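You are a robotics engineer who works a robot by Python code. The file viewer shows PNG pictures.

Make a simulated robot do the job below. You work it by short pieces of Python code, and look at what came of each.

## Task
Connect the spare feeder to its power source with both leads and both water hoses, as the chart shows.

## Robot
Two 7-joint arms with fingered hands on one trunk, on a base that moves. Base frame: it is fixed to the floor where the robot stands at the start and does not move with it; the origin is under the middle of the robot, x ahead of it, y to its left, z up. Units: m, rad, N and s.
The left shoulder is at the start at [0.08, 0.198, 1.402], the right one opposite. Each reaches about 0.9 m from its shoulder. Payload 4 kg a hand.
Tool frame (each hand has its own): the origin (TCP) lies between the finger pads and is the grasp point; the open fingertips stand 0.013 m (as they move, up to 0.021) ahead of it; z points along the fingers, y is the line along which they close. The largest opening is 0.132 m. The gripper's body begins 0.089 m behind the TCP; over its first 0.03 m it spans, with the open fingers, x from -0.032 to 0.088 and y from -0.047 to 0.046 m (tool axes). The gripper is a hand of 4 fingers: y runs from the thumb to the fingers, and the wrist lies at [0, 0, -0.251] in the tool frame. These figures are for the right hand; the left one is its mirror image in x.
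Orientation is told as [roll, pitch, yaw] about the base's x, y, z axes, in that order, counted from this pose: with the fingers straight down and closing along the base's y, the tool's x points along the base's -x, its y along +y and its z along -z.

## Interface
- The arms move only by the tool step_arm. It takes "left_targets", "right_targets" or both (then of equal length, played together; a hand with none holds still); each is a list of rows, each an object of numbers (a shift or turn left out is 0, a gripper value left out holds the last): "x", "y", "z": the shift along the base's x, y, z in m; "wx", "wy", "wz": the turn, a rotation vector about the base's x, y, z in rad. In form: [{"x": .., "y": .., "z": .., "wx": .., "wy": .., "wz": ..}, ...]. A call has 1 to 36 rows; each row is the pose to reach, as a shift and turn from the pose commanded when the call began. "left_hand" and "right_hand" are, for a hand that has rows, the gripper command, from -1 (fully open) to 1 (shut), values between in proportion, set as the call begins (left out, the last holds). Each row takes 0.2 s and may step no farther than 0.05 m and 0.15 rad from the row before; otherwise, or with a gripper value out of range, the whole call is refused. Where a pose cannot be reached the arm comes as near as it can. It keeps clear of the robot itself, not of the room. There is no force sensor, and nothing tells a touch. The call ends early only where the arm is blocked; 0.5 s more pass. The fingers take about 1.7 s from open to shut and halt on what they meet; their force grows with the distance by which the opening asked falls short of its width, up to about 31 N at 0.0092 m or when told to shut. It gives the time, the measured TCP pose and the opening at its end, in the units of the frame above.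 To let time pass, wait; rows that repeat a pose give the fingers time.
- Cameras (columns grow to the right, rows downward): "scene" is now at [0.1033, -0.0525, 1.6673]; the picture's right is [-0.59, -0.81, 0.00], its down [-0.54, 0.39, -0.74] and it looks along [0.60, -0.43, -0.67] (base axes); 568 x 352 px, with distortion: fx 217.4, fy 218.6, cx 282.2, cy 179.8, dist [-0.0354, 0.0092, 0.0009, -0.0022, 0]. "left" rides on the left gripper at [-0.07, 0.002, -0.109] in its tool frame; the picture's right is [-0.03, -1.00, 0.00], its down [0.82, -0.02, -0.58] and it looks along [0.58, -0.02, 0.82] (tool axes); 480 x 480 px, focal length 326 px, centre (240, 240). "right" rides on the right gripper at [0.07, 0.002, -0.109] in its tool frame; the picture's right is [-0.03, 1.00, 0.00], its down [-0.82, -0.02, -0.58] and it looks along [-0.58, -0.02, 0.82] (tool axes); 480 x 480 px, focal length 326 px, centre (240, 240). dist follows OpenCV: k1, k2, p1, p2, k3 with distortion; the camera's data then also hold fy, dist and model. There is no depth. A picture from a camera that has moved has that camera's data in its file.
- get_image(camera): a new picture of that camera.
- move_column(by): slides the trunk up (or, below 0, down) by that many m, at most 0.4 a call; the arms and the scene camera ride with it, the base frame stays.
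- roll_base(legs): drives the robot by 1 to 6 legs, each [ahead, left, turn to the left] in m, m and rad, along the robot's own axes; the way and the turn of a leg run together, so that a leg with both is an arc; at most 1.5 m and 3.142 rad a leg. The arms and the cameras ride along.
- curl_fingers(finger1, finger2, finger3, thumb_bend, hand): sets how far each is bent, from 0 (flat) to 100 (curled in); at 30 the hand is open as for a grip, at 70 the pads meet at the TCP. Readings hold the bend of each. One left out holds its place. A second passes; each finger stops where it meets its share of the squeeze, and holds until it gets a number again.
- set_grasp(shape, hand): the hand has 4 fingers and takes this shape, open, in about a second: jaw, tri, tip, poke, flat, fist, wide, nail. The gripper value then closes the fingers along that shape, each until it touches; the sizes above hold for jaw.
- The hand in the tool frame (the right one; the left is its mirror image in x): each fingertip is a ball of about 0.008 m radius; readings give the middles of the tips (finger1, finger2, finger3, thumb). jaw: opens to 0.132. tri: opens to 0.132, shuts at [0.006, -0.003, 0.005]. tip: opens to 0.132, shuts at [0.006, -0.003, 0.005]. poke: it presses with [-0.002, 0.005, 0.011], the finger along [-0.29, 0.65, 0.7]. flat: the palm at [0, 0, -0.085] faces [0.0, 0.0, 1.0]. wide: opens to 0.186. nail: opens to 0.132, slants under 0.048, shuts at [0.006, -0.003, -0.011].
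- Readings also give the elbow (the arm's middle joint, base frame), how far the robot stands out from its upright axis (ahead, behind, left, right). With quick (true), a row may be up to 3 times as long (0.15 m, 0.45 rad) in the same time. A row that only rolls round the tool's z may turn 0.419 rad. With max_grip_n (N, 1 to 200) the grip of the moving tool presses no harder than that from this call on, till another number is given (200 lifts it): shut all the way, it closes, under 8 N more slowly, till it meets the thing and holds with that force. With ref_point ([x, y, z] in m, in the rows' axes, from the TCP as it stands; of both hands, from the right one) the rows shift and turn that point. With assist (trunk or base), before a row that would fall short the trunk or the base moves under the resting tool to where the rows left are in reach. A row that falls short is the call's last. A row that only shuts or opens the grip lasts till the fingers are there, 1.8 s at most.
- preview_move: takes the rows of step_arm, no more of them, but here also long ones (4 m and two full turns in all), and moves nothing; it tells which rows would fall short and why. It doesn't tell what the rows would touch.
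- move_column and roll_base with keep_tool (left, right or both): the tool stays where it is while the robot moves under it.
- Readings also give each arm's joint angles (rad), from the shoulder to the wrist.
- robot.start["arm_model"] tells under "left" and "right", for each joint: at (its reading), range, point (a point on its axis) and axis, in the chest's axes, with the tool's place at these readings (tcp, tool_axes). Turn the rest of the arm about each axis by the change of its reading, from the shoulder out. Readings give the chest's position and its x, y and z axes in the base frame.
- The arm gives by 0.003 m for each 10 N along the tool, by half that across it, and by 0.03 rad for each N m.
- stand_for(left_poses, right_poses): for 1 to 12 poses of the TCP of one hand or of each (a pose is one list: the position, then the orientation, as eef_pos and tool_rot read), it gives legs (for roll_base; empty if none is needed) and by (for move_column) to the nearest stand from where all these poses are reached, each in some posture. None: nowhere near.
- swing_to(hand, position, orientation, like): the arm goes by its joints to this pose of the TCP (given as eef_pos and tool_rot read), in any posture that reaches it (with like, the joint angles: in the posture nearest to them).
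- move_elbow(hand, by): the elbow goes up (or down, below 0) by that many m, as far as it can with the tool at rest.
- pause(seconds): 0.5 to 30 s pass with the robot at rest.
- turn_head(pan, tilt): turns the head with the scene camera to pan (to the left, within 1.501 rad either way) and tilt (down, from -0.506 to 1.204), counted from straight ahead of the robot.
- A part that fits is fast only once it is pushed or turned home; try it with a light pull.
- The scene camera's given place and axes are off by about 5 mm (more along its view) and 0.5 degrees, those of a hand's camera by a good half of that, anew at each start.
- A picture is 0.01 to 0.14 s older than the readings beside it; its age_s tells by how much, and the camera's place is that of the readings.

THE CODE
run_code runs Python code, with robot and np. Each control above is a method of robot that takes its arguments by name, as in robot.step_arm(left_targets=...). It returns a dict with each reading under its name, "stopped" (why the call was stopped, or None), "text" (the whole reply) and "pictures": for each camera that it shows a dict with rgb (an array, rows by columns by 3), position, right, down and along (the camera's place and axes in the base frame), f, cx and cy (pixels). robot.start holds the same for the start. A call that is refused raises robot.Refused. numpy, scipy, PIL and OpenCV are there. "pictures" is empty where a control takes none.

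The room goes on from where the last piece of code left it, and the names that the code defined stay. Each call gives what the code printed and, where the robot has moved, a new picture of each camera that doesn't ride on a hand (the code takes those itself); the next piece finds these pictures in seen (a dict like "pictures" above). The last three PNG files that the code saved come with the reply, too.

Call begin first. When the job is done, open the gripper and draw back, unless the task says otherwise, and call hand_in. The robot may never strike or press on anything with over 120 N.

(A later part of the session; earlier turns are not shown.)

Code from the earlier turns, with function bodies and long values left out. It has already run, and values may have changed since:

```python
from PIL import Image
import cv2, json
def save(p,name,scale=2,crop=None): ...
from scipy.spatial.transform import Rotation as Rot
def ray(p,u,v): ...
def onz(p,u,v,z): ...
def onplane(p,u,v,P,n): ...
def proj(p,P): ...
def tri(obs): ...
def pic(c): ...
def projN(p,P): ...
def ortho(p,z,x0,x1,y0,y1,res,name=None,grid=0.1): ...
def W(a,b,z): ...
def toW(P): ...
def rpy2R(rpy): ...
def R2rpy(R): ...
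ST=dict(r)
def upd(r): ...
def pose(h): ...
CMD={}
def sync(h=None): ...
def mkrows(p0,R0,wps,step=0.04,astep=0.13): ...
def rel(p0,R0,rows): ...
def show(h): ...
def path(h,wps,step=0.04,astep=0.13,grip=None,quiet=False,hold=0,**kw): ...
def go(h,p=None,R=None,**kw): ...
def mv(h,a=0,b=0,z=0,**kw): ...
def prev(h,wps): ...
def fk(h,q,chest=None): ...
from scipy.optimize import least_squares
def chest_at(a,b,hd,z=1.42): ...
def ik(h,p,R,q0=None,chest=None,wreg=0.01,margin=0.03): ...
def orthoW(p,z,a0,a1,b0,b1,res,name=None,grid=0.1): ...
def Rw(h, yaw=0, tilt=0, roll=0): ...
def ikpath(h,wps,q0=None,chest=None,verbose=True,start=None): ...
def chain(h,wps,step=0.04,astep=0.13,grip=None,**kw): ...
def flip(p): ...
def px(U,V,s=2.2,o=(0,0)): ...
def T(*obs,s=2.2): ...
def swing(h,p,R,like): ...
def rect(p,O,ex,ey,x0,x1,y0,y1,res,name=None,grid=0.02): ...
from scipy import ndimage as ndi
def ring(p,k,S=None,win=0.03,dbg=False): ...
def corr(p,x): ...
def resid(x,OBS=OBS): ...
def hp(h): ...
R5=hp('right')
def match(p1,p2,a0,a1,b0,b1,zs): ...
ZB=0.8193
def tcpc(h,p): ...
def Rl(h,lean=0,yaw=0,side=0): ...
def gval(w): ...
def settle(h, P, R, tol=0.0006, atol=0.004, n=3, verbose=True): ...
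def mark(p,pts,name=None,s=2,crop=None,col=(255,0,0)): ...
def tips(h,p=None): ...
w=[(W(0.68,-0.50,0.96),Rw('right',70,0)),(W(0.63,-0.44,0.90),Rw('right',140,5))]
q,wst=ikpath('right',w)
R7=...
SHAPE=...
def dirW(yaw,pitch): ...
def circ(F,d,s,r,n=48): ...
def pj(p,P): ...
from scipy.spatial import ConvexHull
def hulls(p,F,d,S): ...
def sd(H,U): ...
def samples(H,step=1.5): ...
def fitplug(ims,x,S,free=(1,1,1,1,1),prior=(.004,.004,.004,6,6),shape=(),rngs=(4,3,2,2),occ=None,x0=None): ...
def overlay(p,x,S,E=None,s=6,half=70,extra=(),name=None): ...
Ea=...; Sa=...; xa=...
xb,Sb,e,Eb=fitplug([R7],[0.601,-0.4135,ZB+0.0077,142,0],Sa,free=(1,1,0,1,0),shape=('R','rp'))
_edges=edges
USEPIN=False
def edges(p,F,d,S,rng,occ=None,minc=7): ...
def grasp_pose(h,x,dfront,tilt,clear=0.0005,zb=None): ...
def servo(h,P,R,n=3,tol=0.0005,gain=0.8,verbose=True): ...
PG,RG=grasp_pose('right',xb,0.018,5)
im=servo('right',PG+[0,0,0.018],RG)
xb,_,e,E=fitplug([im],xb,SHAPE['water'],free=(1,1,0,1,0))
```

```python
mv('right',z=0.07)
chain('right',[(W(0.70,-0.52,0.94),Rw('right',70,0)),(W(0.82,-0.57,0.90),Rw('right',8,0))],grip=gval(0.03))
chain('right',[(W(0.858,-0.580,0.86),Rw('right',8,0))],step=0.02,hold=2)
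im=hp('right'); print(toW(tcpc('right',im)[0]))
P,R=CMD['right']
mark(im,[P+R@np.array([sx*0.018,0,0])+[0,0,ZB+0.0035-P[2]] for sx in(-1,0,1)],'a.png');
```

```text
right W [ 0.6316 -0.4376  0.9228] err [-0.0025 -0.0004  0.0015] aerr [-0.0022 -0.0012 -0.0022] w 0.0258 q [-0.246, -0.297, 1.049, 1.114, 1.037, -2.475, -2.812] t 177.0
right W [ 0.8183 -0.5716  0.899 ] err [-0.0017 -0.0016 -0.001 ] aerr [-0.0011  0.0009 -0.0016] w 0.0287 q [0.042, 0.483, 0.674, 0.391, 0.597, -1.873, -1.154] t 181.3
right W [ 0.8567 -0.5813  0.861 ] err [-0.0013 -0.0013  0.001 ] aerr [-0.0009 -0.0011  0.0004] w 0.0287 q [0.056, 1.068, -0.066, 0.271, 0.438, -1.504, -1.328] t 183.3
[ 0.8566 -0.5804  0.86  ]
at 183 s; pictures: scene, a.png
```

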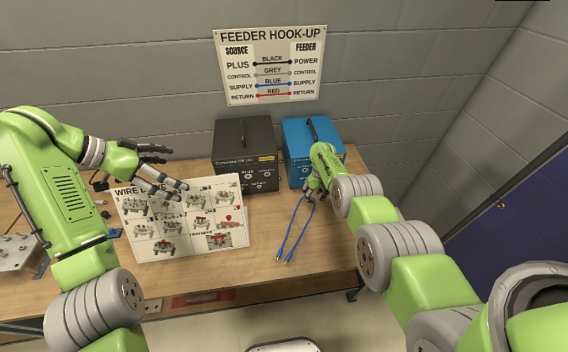

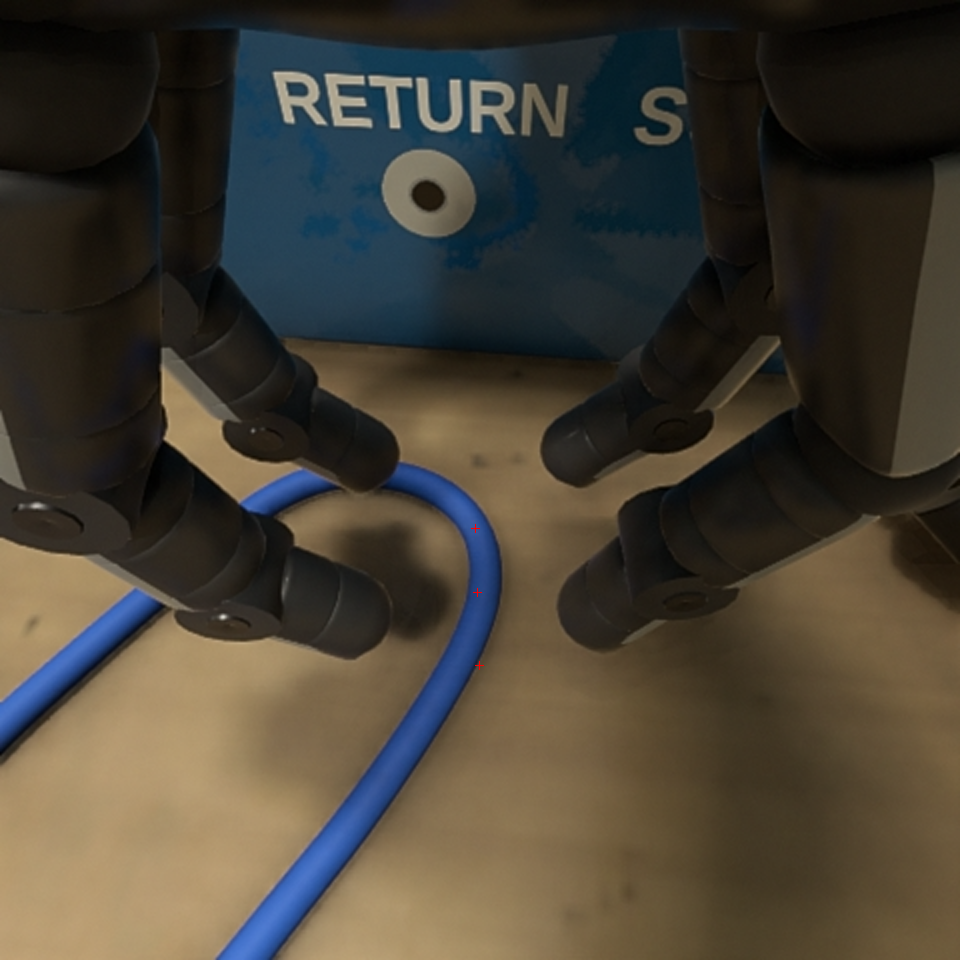

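```python
mv('right',z=0.02)
r=upd(robot.move_column(by=-0.07,keep_tool='right')); sync(); print(ST['chest position'],toW(ST['left_eef_pos']))
chain('right',[(W(0.857,-0.578,0.85),Rw('right',6,0))],step=0.02,hold=1)
chain('right',[(W(0.857,-0.578,0.8315),Rw('right',6,0))],step=0.005,hold=2)
im=hp('right'); print(toW(tcpc('right',im)[0])); save(im,'a.png',1.5)
go('right',grip=1,hold=3,max_grip_n=14); print(ST['right_fingertips'],ST['right_bend'])
im=hp('right'); print(toW(tcpc('right',im)[0])); save(im,'b.png',1.5)
mv('right',z=0.05,a=-0.02,b=0.01,step=0.012); print(ST['right_fingertips'],ST['right_bend'])
im=hp('right'); save(im,'c.png',1.5)
```

```text
right W [ 0.8549 -0.5794  0.8807] err [-0.0031  0.0006  0.0007] aerr [ 0.0015 -0.0038 -0.0006] w 0.0287 q [0.054, 0.923, 0.075, 0.407, 0.508, -1.677, -1.257] t 184.0
[0.059, -0.3945, 1.3597] [ 0.7158 -0.131   1.1968]
right W [ 0.8568 -0.5776  0.8512] err [-0.0002  0.0004  0.0012] aerr [ 0.0003 -0.003   0.0003] w 0.0287 q [0.051, 0.963, -0.005, 0.424, 0.496, -1.649, -1.229] t 188.3
right W [ 0.8553 -0.5777  0.8337] err [-0.0017  0.0003  0.0022] aerr [ 0.0004 -0.004   0.0003] w 0.0288 q [0.051, 1.141, -0.19, 0.29, 0.421, -1.463, -1.302] t 190.1
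[ 0.8562 -0.5779  0.834 ]
right W [ 0.8538 -0.5777  0.8359] err [-0.0032  0.0003  0.0044] aerr [-0.0025 -0.0053  0.0013] w 0.0 q [0.051, 1.143, -0.19, 0.29, 0.421, -1.464, -1.302] t 191.8
[[0.018, 0.0119, 0.007], [-0.0178, 0.0096, 0.0071], [-0.0186, -0.0107, 0.0069], [0.0182, -0.0062, 0.0066]] [67.0, 68.0, 68.0, 70.0]
[ 0.8558 -0.5772  0.8353]
right W [ 0.8378 -0.567   0.8843] err [0.0008 0.001  0.0028] aerr [-0.0012  0.0019 -0.0037] w 0.0 q [0.035, 0.747, 0.096, 0.812, 0.677, -2.033, -1.03] t 194.4
[[0.0181, 0.0108, 0.0062], [-0.0179, 0.0098, 0.0063], [-0.0188, -0.0072, 0.006], [0.0181, -0.0056, 0.0069]] [68.0, 69.0, 69.0, 70.0]
at 194 s; pictures: scene, a.png, b.png, c.png
```

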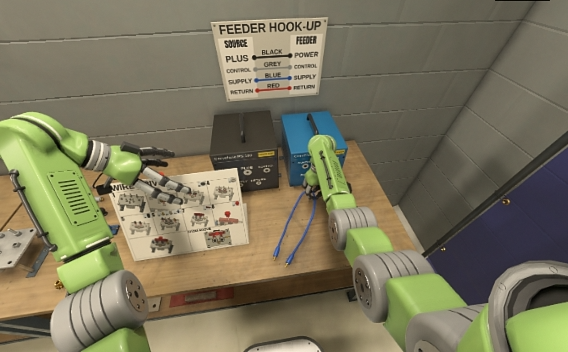

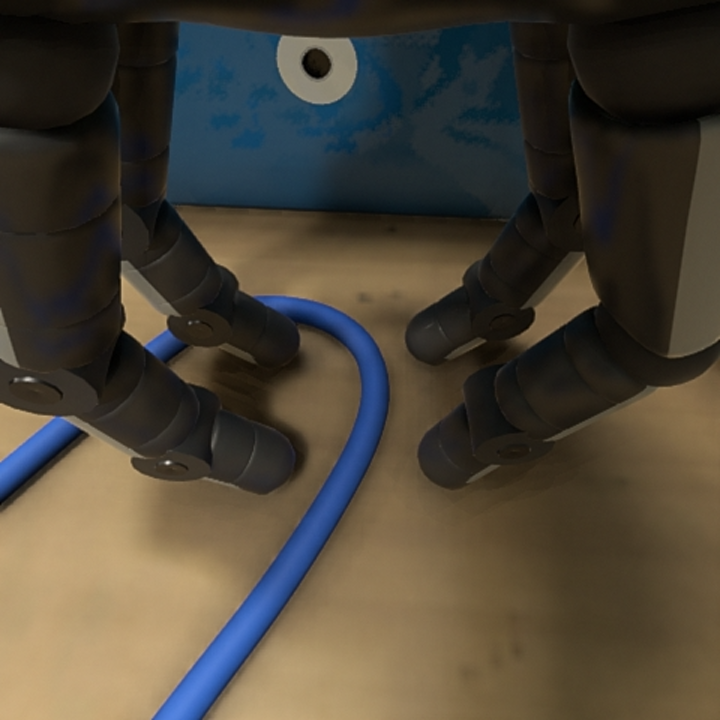

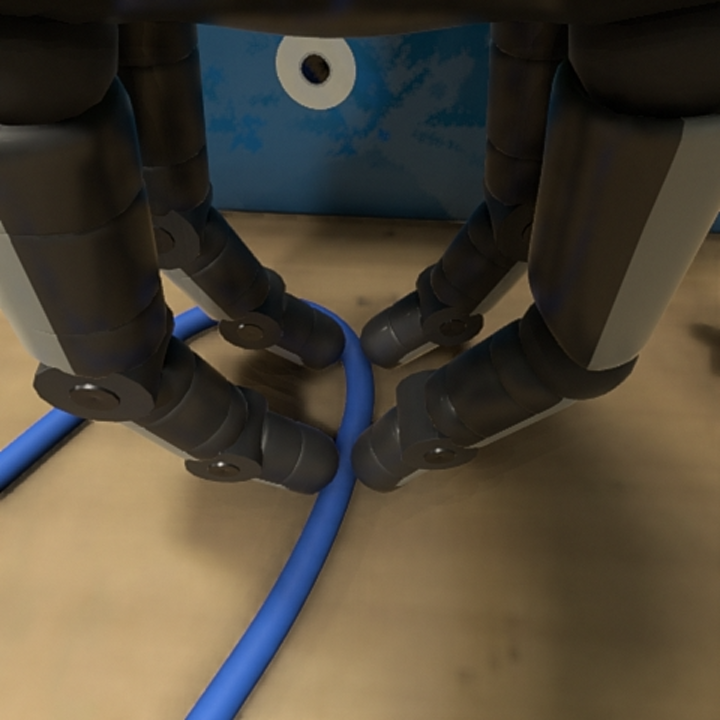

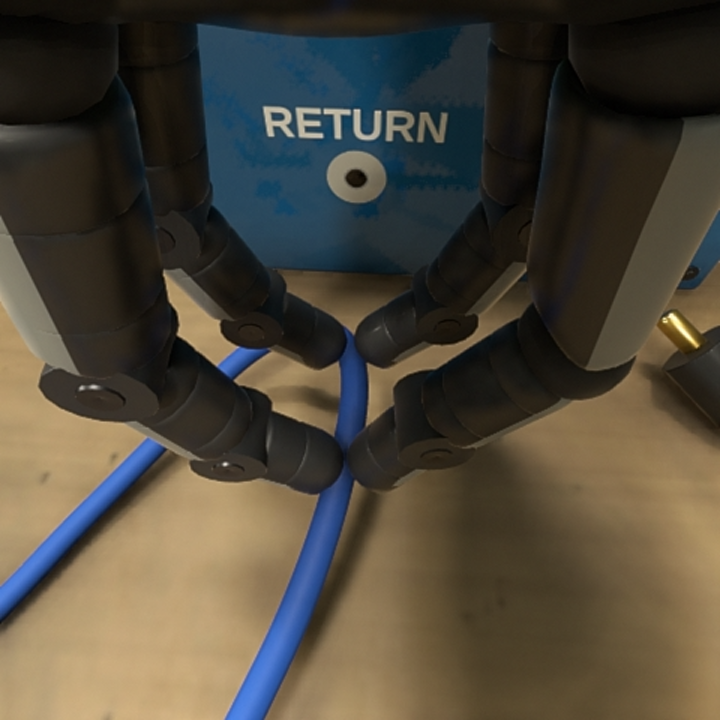

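```python
ZB=0.820
chain('right',[(W(0.78,-0.54,1.0),Rl('right',5,0)),(W(0.76,-0.52,1.08),Rl('right',15,-10))],step=0.02)
print(ST['right_fingertips']); save(hp('right'),'a.png',1.5); save(hp('left'),'b.png',1.5)
```

```text
right W [ 0.7593 -0.5193  1.0814] err [-0.0007  0.0007  0.0014] aerr [-0.0019  0.0031  0.0039] w 0.0 q [-0.066, 0.012, 1.044, 1.183, 1.058, -2.615, -0.269] t 198.0
[[0.0181, 0.0108, 0.0062], [-0.0179, 0.0098, 0.0063], [-0.0188, -0.0072, 0.006], [0.0181, -0.0056, 0.0069]]
at 198 s; pictures: scene, a.png, b.png
```

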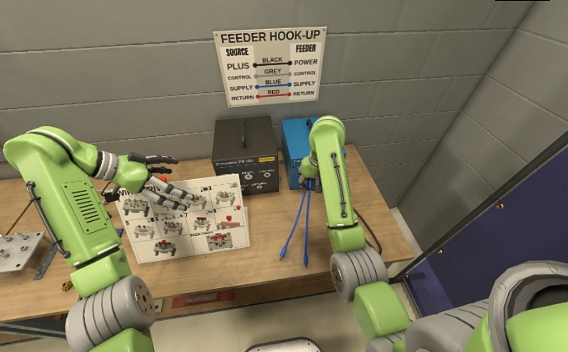

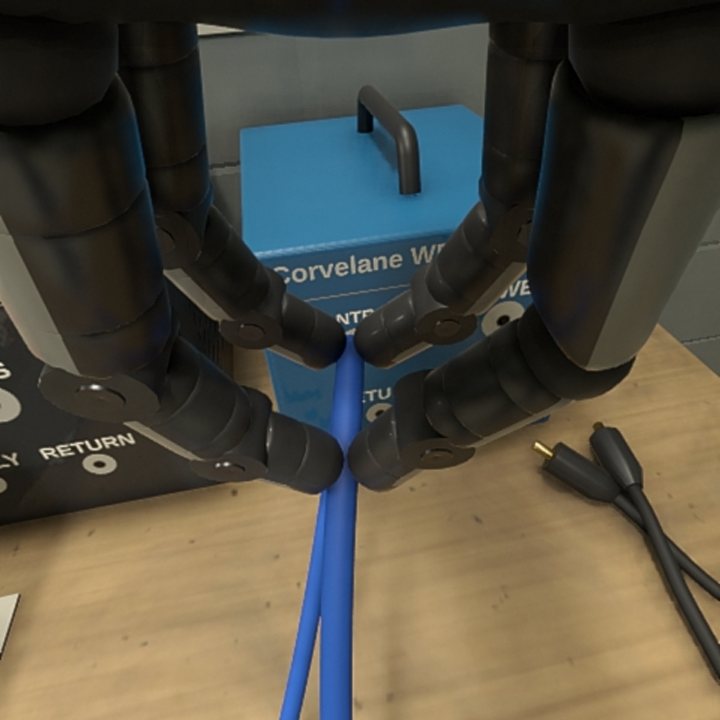

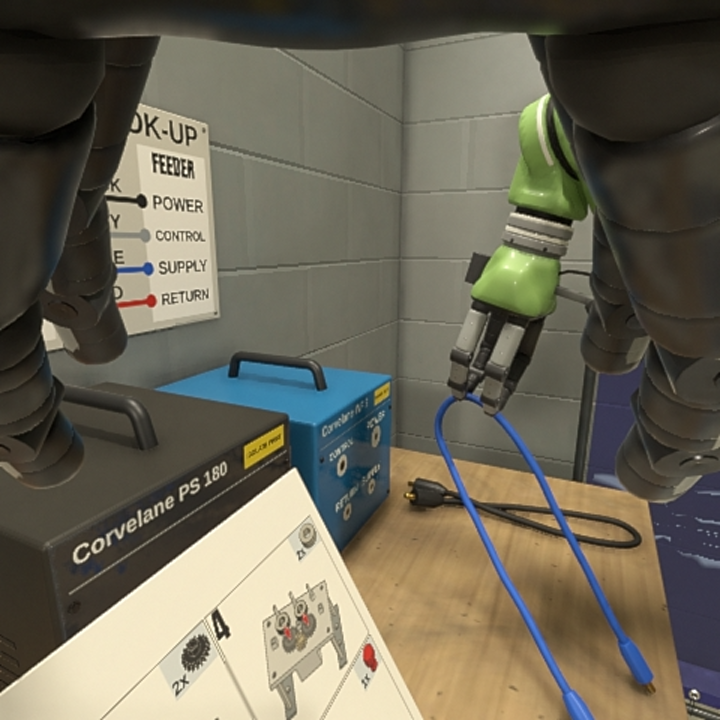

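```python
w=[(W(0.76,-0.52,1.20),Rl('right',25,-20)),(W(0.80,-0.52,1.21),Rl('right',35,-90))]
q,wst=ikpath('right',w)
chain('right',w,step=0.02,astep=0.08); upd(robot.pause(seconds=1.5))
print(ST['right_fingertips']); L=hp('left'); save(L,'b.png',1.5); S=pic('scene'); save(S,'a.png',4,(200,60,420,300))
```

```text
0 [-0.06 -0.02  1.37  1.1   1.14 -2.72 -0.01] err 0.0000 0.0000 worst 0.0000 wrist [ 0.65 -0.52  1.43] elb [ 0.43 -0.53  1.21]
1 [-0.06 -0.04  1.35  1.11  0.8  -2.3   0.88] err 0.0000 0.0000 worst 0.0000 wrist [ 0.66 -0.52  1.42] elb [ 0.43 -0.53  1.21]
right W [ 0.7987 -0.5199  1.2114] err [-0.0013  0.0001  0.0014] aerr [-0.003  -0.0021  0.0018] w 0.0 q [-0.072, -0.087, 1.433, 1.068, 0.773, -2.258, 0.859] t 202.9
[[0.0181, 0.0108, 0.0062], [-0.0186, 0.0086, 0.006], [-0.0188, -0.0072, 0.006], [0.0181, -0.0056, 0.0069]]
at 205 s; pictures: scene, b.png, a.png
```

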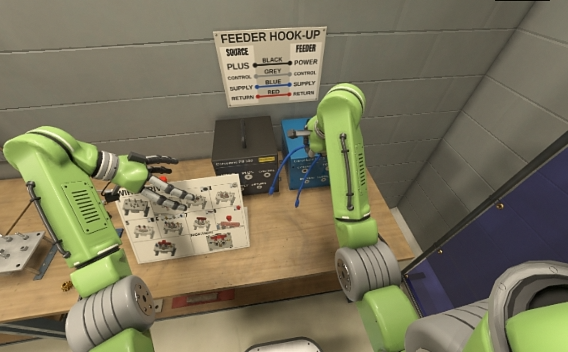

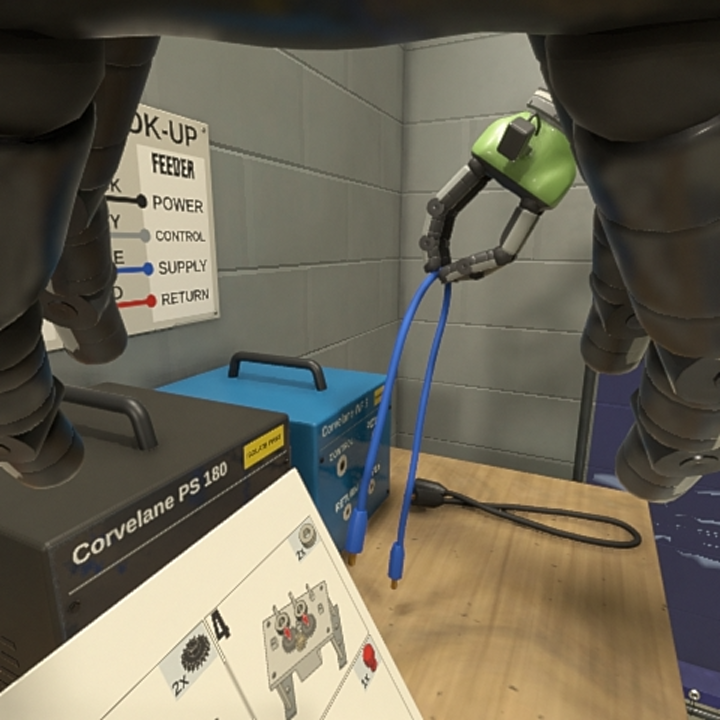

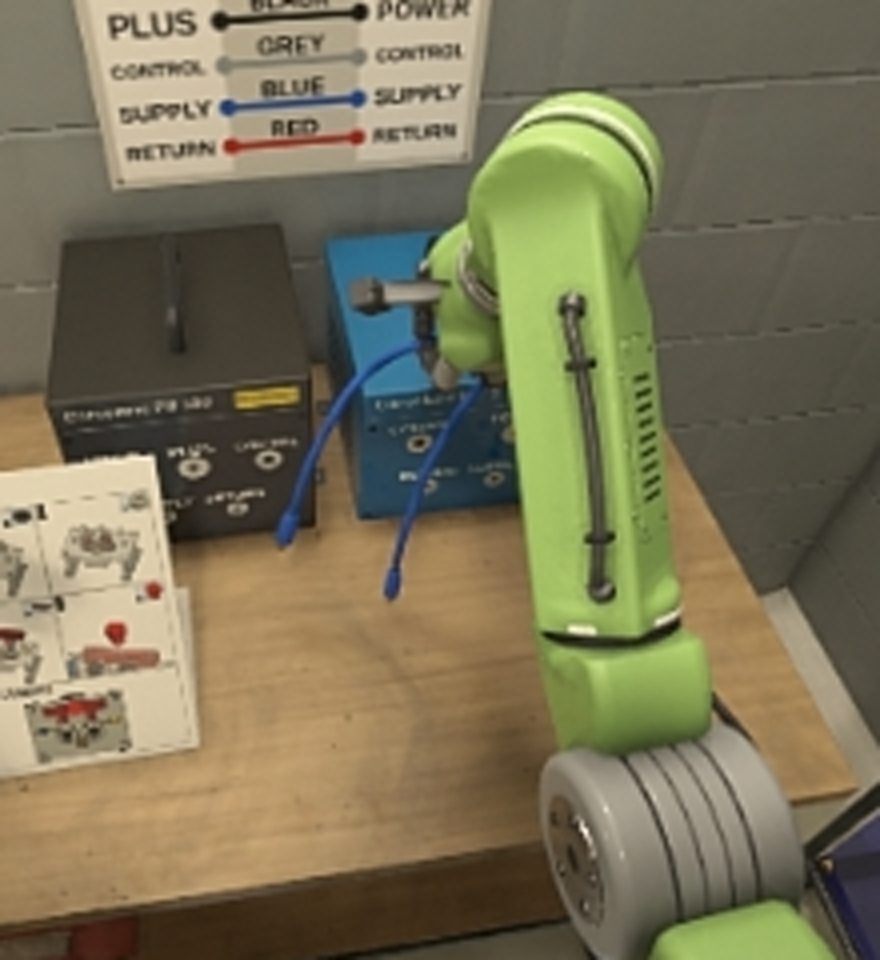

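```python
w2=[(W(0.82,-0.56,1.17),Rl('right',35,-90)),(W(0.76,-0.56,1.12),Rl('right',33,-90)),(W(0.68,-0.56,1.03),Rl('right',28,-90)),(W(0.60,-0.56,0.92),Rl('right',18,-90)),(W(0.58,-0.56,0.86),Rl('right',5,-90))]
q,wst=ikpath('right',w2)
chain('right',w2,step=0.015)
S=pic('scene'); orthoW(S,ZB+0.008,0.45,1.1,-1.0,-0.15,0.001,'a.png',grid=0.05); save(hp('left'),'b.png',1.5)
```

```text
0 [ 0.04 -0.05  1.29  1.07  0.74 -2.11  0.69] err 0.0000 0.0000 worst 0.0000 wrist [ 0.68 -0.56  1.38] elb [ 0.43 -0.55  1.2 ]
1 [ 0.04 -0.34  1.31  1.3   0.74 -2.1   0.69] err 0.0000 0.0000 worst 0.0000 wrist [ 0.62 -0.56  1.33] elb [ 0.37 -0.55  1.16]
2 [ 0.05 -0.65  1.2   1.56  0.68 -1.99  0.61] err 0.0000 0.0000 worst 0.0000 wrist [ 0.56 -0.56  1.25] elb [ 0.28 -0.55  1.13]
3 [ 0.06 -0.8   1.03  1.61  0.61 -1.85  0.53] err 0.0000 0.0000 worst 0.0000 wrist [ 0.52 -0.56  1.16] elb [ 0.22 -0.54  1.11]
4 [ 0.05 -0.66  1.01  1.36  0.66 -1.98  0.6 ] err 0.0000 0.0000 worst 0.0000 wrist [ 0.56 -0.56  1.11] elb [ 0.25 -0.54  1.11]
right W [ 0.5785 -0.5608  0.8603] err [-0.0015 -0.0008  0.0003] aerr [-0.002  -0.0037  0.0028] w 0.0 q [0.045, -0.714, 1.066, 1.337, 0.637, -1.95, 0.588] t 216.6
at 217 s; pictures: scene, a.png, b.png
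```

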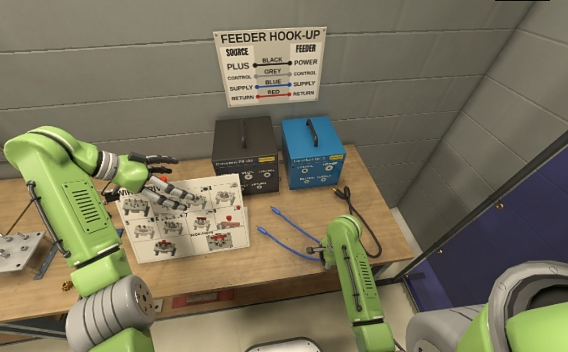

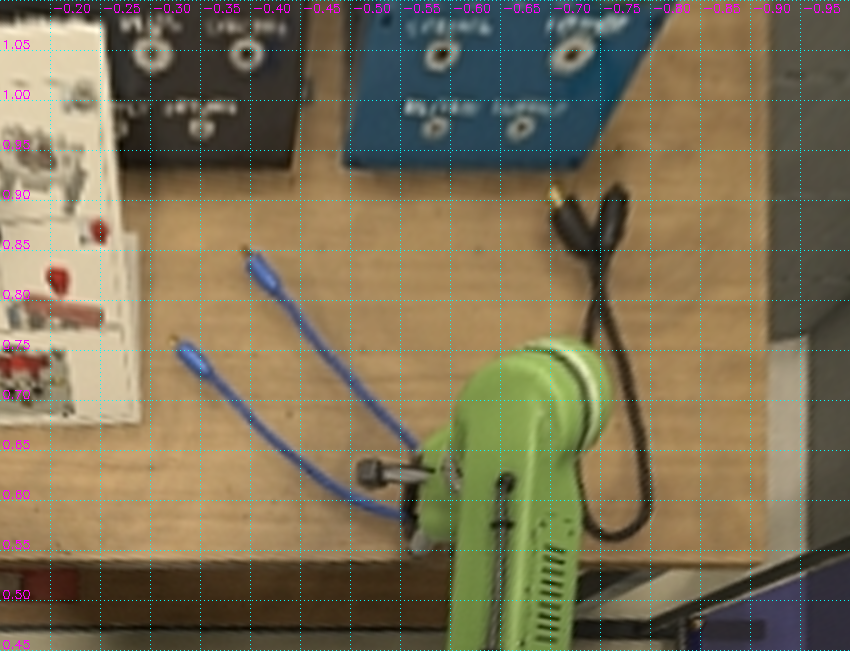

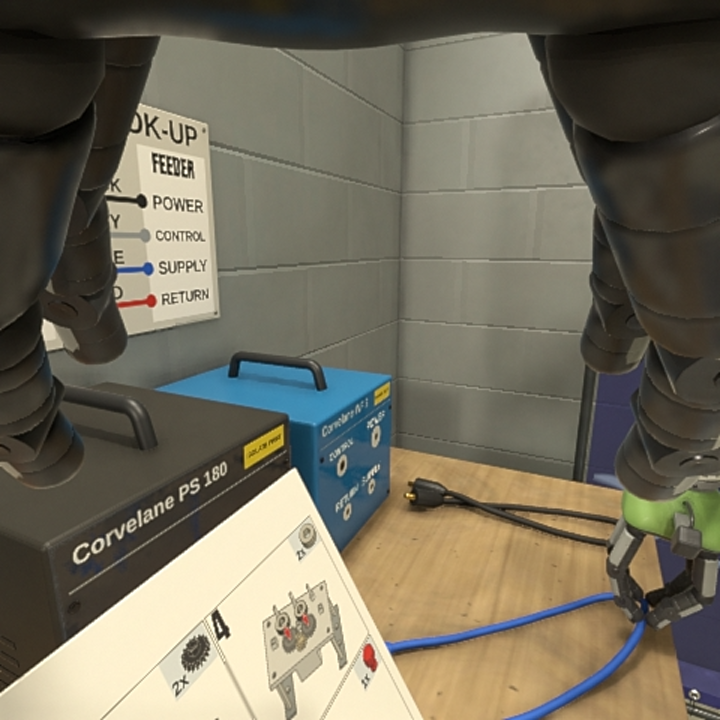

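```python
chain('right',[(W(0.578,-0.56,0.87),Rl('right',5,-105)),(W(0.572,-0.56,0.87),Rl('right',5,-130)),(W(0.572,-0.56,0.838),Rl('right',0,-130))],step=0.01,astep=0.05)
go('right',grip=gval(0.035),hold=3)
mv('right',z=0.10,step=0.02)
chain('right',[(W(0.72,-0.52,0.95),Rw('right',10,0))],grip=gval(0.08))
R8=hp('right'); save(R8,'a.png',2); orthoW(R8,ZB+0.008,0.72,0.93,-0.62,-0.32,0.0003,'b.png',grid=0.02);
```

```text
right W [ 0.5711 -0.5608  0.8394] err [-0.0009 -0.0008  0.0014] aerr [0.0028 0.0002 0.0019] w 0.0 q [0.044, -0.691, 1.14, 1.15, 0.637, -1.95, 1.288] t 220.8
right W [ 0.5712 -0.56    0.838 ] err [-0.0008 -0.      0.    ] aerr [0.0033 0.0024 0.0019] w 0.0364 q [0.042, -0.688, 1.138, 1.147, 0.635, -1.948, 1.29] t 222.9
right W [ 0.572  -0.5575  0.9378] err [-0.      0.0025 -0.0002] aerr [0.0021 0.0009 0.0019] w 0.0362 q [0.031, -0.841, 1.45, 1.196, 0.819, -2.265, 1.484] t 224.3
right W [ 0.7191 -0.5165  0.9494] err [-0.0009  0.0035 -0.0006] aerr [-0.0072  0.0007  0.0025] w 0.0785 q [-0.068, -0.012, 0.929, 0.998, 0.955, -2.468, -0.721] t 228.7
at 229 s; pictures: scene, a.png, b.png
```

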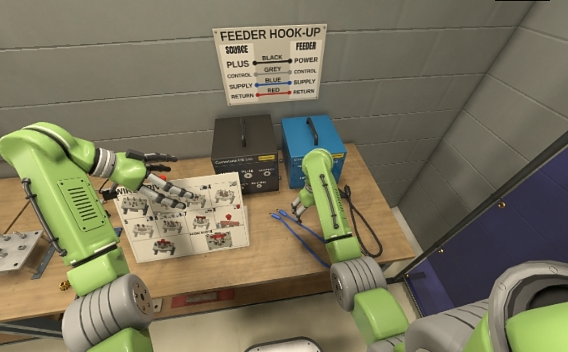

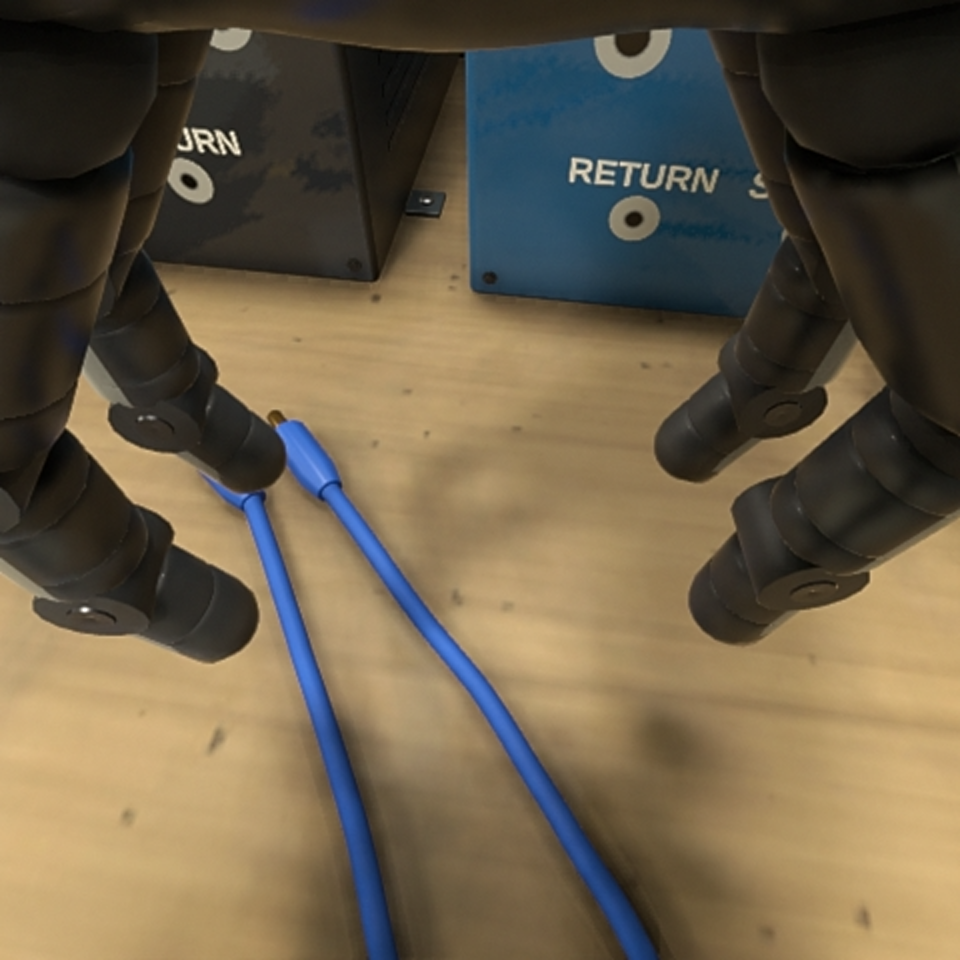

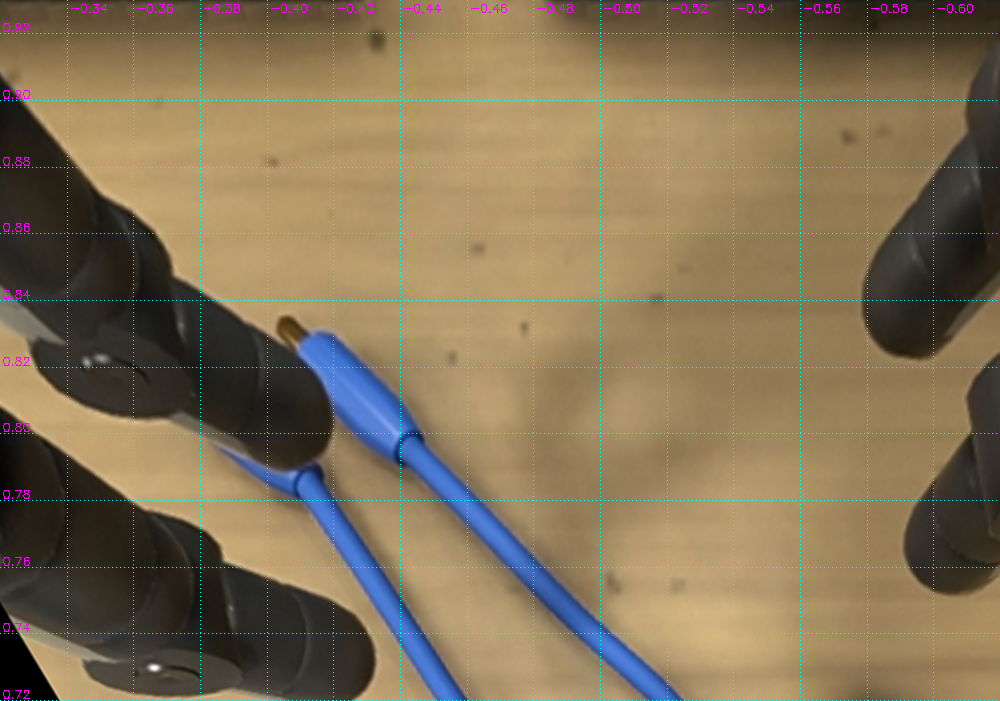

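```python
def pinch_cord(h,a,b,yaw,opening=0.022,force=14,z=None,tilt=0):
    z=ZB+0.012 if z is None else z
    R=Rw(h,yaw,tilt)
    chain(h,[(W(a,b,z+0.035),R)],grip=gval(opening),hold=4,step=0.03,quiet=True)
    chain(h,[(W(a,b,z+0.012),R)],step=0.012,hold=1,quiet=True)
    chain(h,[(W(a,b,z),R)],step=0.005,hold=2)
    im=hp(h); go(h,grip=1,hold=3,max_grip_n=force,quiet=True); print(ST[h+'_fingertips'])
    return im
i1=pinch_cord('right',0.764,-0.476,46); i2=hp('right')
mv('right',z=0.025,step=0.012)
chain('right',[(W(0.79,-0.56,0.855),Rw('right',12,0))],step=0.012,astep=0.08)
i3=hp('right')
Image.fromarray(np.hstack([i1['rgb'],i2['rgb'],i3['rgb']])).save('a.png')
```

```text
right W [ 0.7647 -0.4752  0.8345] err [0.0007 0.0008 0.0025] aerr [ 0.0029 -0.0042  0.0001] w 0.0222 q [-0.147, 0.342, 0.386, 0.867, 0.628, -1.936, -1.599] t 232.8
[[0.0179, 0.012, 0.0075], [-0.0181, 0.0112, 0.0074], [-0.0186, -0.0112, 0.0068], [0.0181, -0.0086, 0.0072]]
right W [ 0.7628 -0.4733  0.8569] err [-0.0012  0.0027 -0.0001] aerr [-0.0013 -0.0043  0.0021] w 0.0 q [-0.147, 0.309, 0.452, 0.899, 0.677, -2.03, -1.55] t 235.1
right W [ 0.7877 -0.557   0.857 ] err [-0.0023  0.003   0.002 ] aerr [ 0.0002 -0.001   0.0046] w 0.0 q [0.019, 0.403, 0.431, 0.768, 0.637, -1.951, -1.168] t 237.3
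at 237 s; pictures: scene, a.png
```

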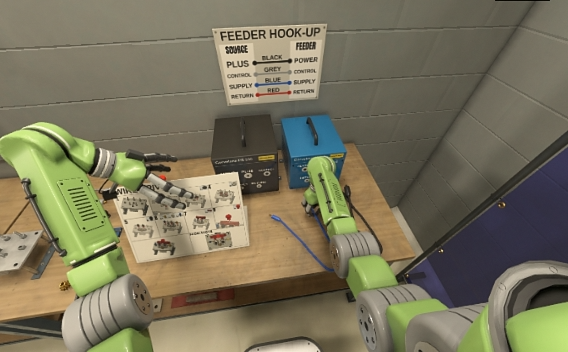

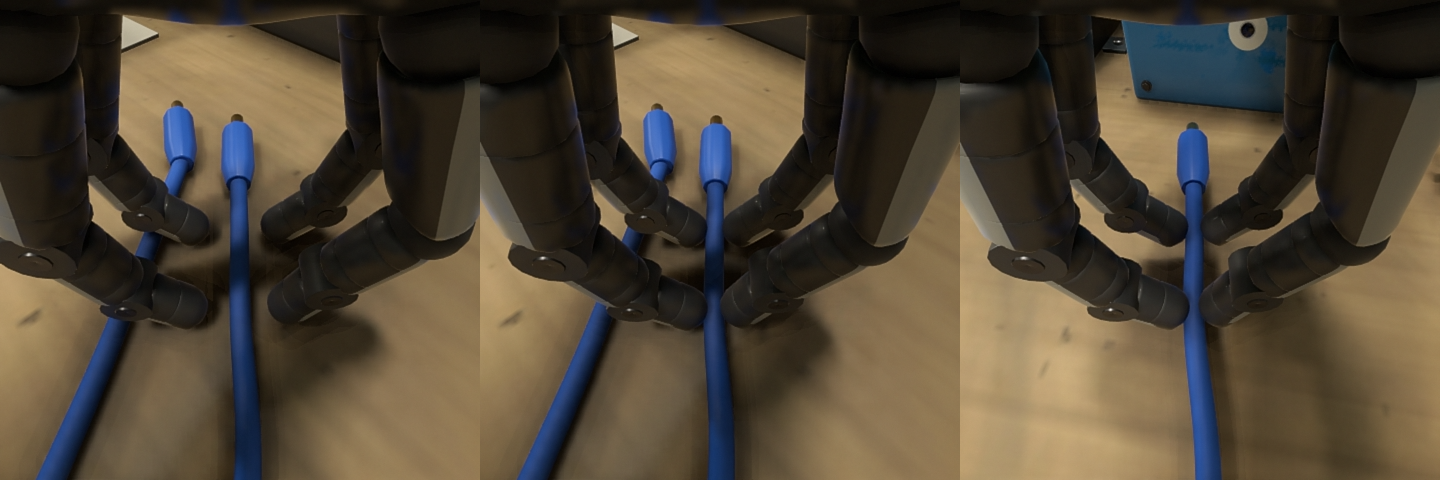

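```python
chain('right',[(W(0.785,-0.56,0.837),Rw('right',12,0))],step=0.008)
go('right',grip=gval(0.034),hold=3,quiet=True)
chain('right',[(W(0.81,-0.555,0.875),Rw('right',12,5))],step=0.015,hold=1)
im=hp('right'); orthoW(im,ZB+0.008,0.78,0.92,-0.62,-0.48,0.0002,'b.png',grid=0.01); save(im,'a.png',1.5)
```

```text
right W [ 0.7834 -0.5604  0.8383] err [-0.0016 -0.0004  0.0013] aerr [-0.0004  0.002   0.0046] w 0.0 q [0.024, 0.405, 0.396, 0.761, 0.607, -1.894, -1.203] t 238.3
right W [ 0.8088 -0.5536  0.8771] err [-0.0012  0.0014  0.0021] aerr [-0.0042  0.0004  0.0052] w 0.0349 q [0.019, 0.386, 0.464, 0.813, 0.637, -1.922, -1.183] t 241.3
at 241 s; pictures: scene, b.png, a.png
```

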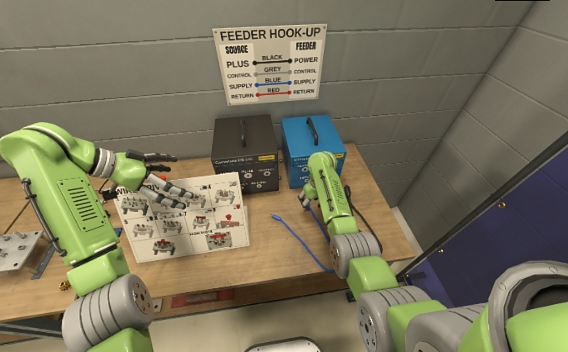

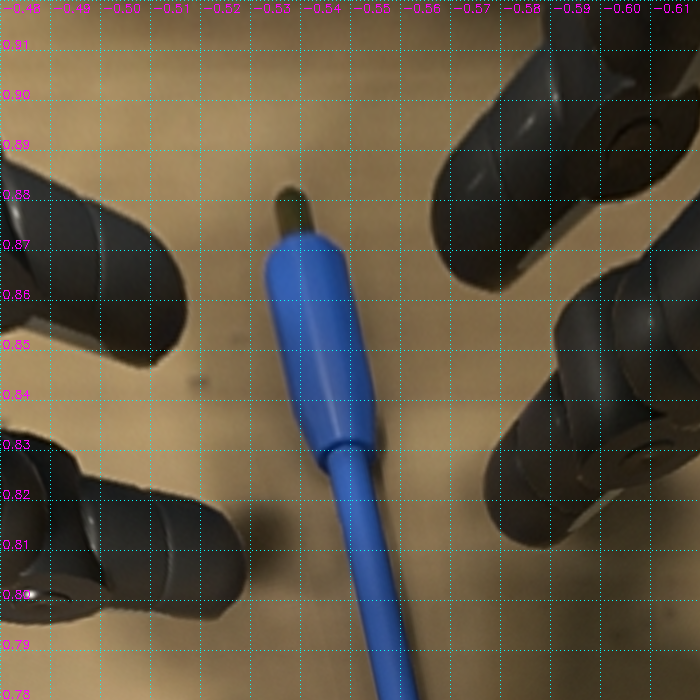

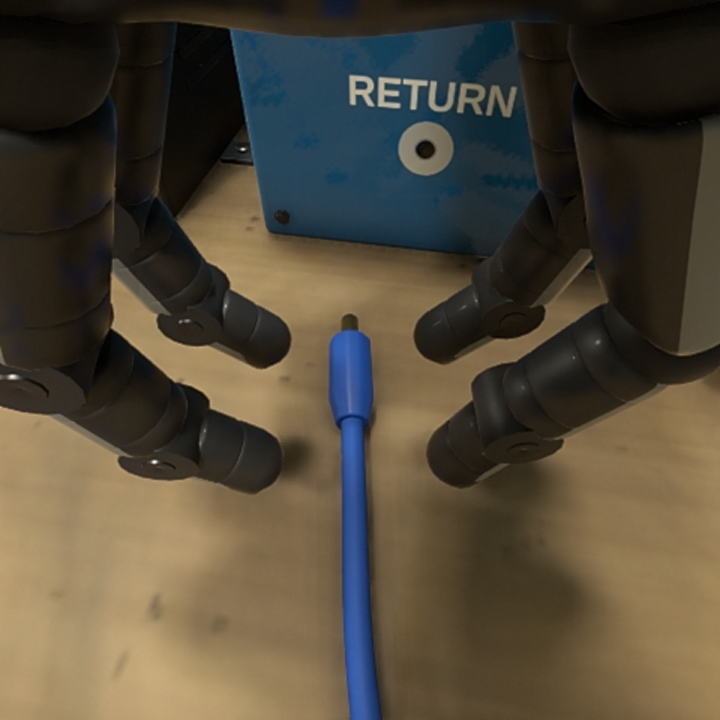

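```python
SW=SHAPE['water']
x,_,e,E=fitplug([im],[0.8665,-0.541,ZB+0.008,13,0],SW,free=(1,1,0,1,0)); print(x,e); o1=overlay(im,x,SW,E[0],half=60,s=4)
PG,RG=grasp_pose('right',x,0.018,5,clear=0.0); print(toW(PG))
chain('right',[(PG+[0,0,0.014],RG)],grip=gval(0.03),hold=2,step=0.012)
im=hp('right'); p,Rm=tcpc('right',im); err=PG+[0,0,0.014]-p; print('err',toW(err)*1000)
err[2]=0
chain('right',[(PG+err*0.8+[0,0,-0.0005],RG)],hold=2,step=0.004)
im=hp('right'); print(toW(tcpc('right',im)[0]))
x,_,e,E=fitplug([im],x,SW,free=(1,1,0,1,0)); print(x,e); o2=overlay(im,x,SW,E[0],half=60,s=4,extra=tips('right',im))
go('right',grip=1,hold=3,max_grip_n=25); print(ST['right_fingertips'],ST['right_bend'])
im=hp('right'); print(toW(tcpc('right',im)[0])); G1=im
o3=overlay(im,x,SW,None,half=60,s=4,extra=tips('right',im))
Image.fromarray(np.hstack([o1,o2,o3])).save('a.png'); save(im,'b.png',2)
```

```text
[ 0.8654 -0.5411  0.828  12.2236  0.    ] 0.10177602022088195
[ 0.8298 -0.5488  0.835 ]
right W [ 0.8291 -0.5484  0.8488] err [-0.0007  0.0004 -0.0002] aerr [-0.0042  0.0004  0.0013] w 0.0283 q [0.007, 0.546, 0.309, 0.677, 0.55, -1.74, -1.257] t 242.6
err [-0.3789 -1.2077  0.2415]
right W [ 0.8296 -0.5485  0.8358] err [0.     0.0013 0.0013] aerr [-0.0032  0.0006  0.0014] w 0.0294 q [0.01, 0.576, 0.264, 0.646, 0.524, -1.679, -1.288] t 243.9
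[ 0.83   -0.5491  0.8358]
[ 0.8652 -0.5401  0.828  12.2187  0.    ] 0.20589877578150606
right W [ 0.8297 -0.55    0.8357] err [ 0.0002 -0.0003  0.0012] aerr [-0.0028 -0.0014  0.0004] w 0.0037 q [0.012, 0.574, 0.267, 0.649, 0.529, -1.681, -1.29] t 245.2
[[0.0183, 0.0143, 0.0056], [-0.0173, 0.0154, 0.0062], [-0.0183, -0.0143, 0.0061], [0.0177, -0.0087, 0.006]] [66.0, 65.0, 66.0, 70.0]
[ 0.8314 -0.5498  0.8363]
at 245 s; pictures: scene, a.png, b.png
```

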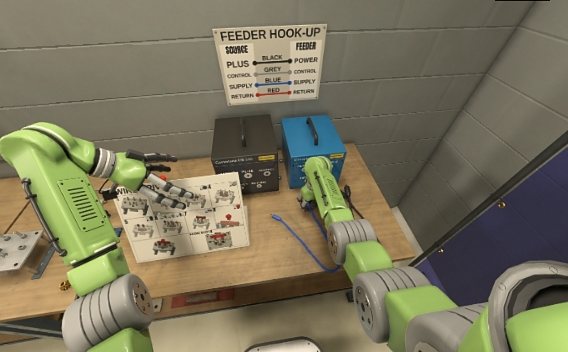

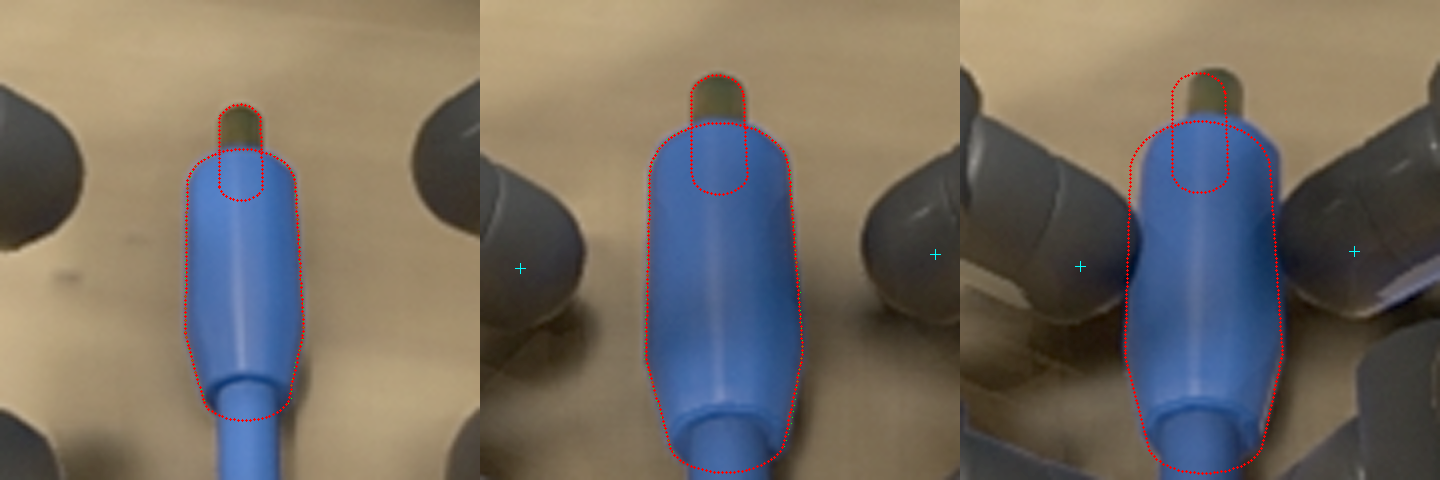

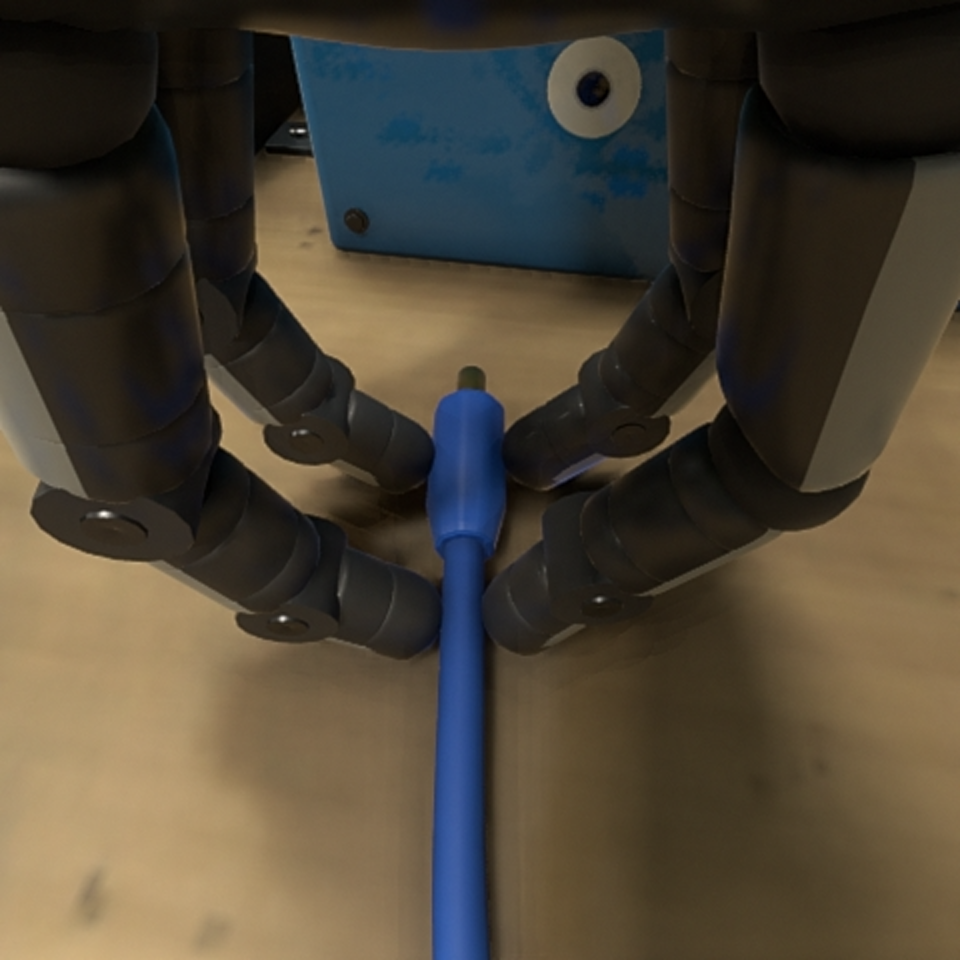

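```python
def inhand(h,im,x):
    p,R=tcpc(h,im); return R.T@(W(*x[:3])-p),R.T@dirW(*x[3:])
def fromhand(h,im,IH):
    p,R=tcpc(h,im); d=toW(R@IH[1]); return np.r_[toW(p+R@IH[0]),np.degrees(np.arctan2(d[1],d[0])),np.degrees(np.arcsin(d[2]))]
def fing_occ(h,im,r=0.0088):
    o=[]
    for P in tips(h,im):
        o.append((pj(im,np.array([P]))[0],r*im['f']/((P-im['position'])@im['along'])))
    return o
xg,_,e,E=fitplug([G1],x,SW,free=(1,1,0,1,0),occ=[fing_occ('right',G1)]); print(xg,e); IH=inhand('right',G1,xg); print(IH)
mv('right',z=0.04,step=0.01)
chain('right',[(W(0.80,-0.58,0.90),Rw('right',2,5))],step=0.015,hold=1)
wl=[(W(0.66,-0.30,1.16),Rw('left',-70,50)),(W(0.69,-0.39,0.95),Rw('left',-65,45))]
q,wst=ikpath('left',wl)
if wst<0.003: chain('left',wl,hold=1)
im=hp('right'); L=hp('left'); save(L,'b.png',2)
xh=fromhand('right',im,IH); print(xh)
Image.fromarray(np.hstack([overlay(im,xh,SW,None,half=60,s=6),overlay(L,xh,SW,None,half=60,s=6)])).save('a.png'); print(ST['right_fingertips'])
```

```text
[ 0.8661 -0.5413  0.828   9.69    0.    ] 0.2623912592686679
(array([-0.0348,  0.0009,  0.0113]), array([-0.9954, -0.0458,  0.0852]))
right W [ 0.8304 -0.5496  0.8759] err [0.0008 0.0002 0.0014] aerr [-0.0004 -0.0029  0.0006] w 0.0032 q [0.012, 0.503, 0.394, 0.714, 0.602, -1.841, -1.213] t 246.7
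right W [ 0.8004 -0.5805  0.9011] err [ 0.0004 -0.0005  0.0011] aerr [0.0009 0.0013 0.0042] w 0.0032 q [0.065, 0.323, 0.562, 0.864, 0.693, -2.039, -0.991] t 248.3
0 [ 0.1  -0.4   1.27  1.47  1.81 -2.41 -1.48] err 0.0000 0.0000 worst 0.0000 wrist [ 0.59 -0.12  1.32] elb [ 0.35 -0.14  1.14]
1 [-0.22 -0.28  0.71  1.44  1.1  -1.63 -1.97] err 0.0000 0.0000 worst 0.0000 wrist [ 0.61 -0.23  1.13] elb [ 0.32 -0.16  1.07]
left W [ 0.6903 -0.3905  0.9479] err [ 0.0003 -0.0005 -0.0021] aerr [-0.0012 -0.0037  0.0067] w 0.1319 q [-0.215, -0.279, 0.675, 1.478, 1.094, -1.628, -1.965] t 251.6
[ 0.8351 -0.58    0.8912 -0.4506 -0.0428]
[[0.0175, 0.012, 0.0051], [-0.0177, 0.0121, 0.0059], [-0.0183, -0.0114, 0.0051], [0.0177, -0.0087, 0.006]]
at 252 s; pictures: scene, b.png, a.png
```

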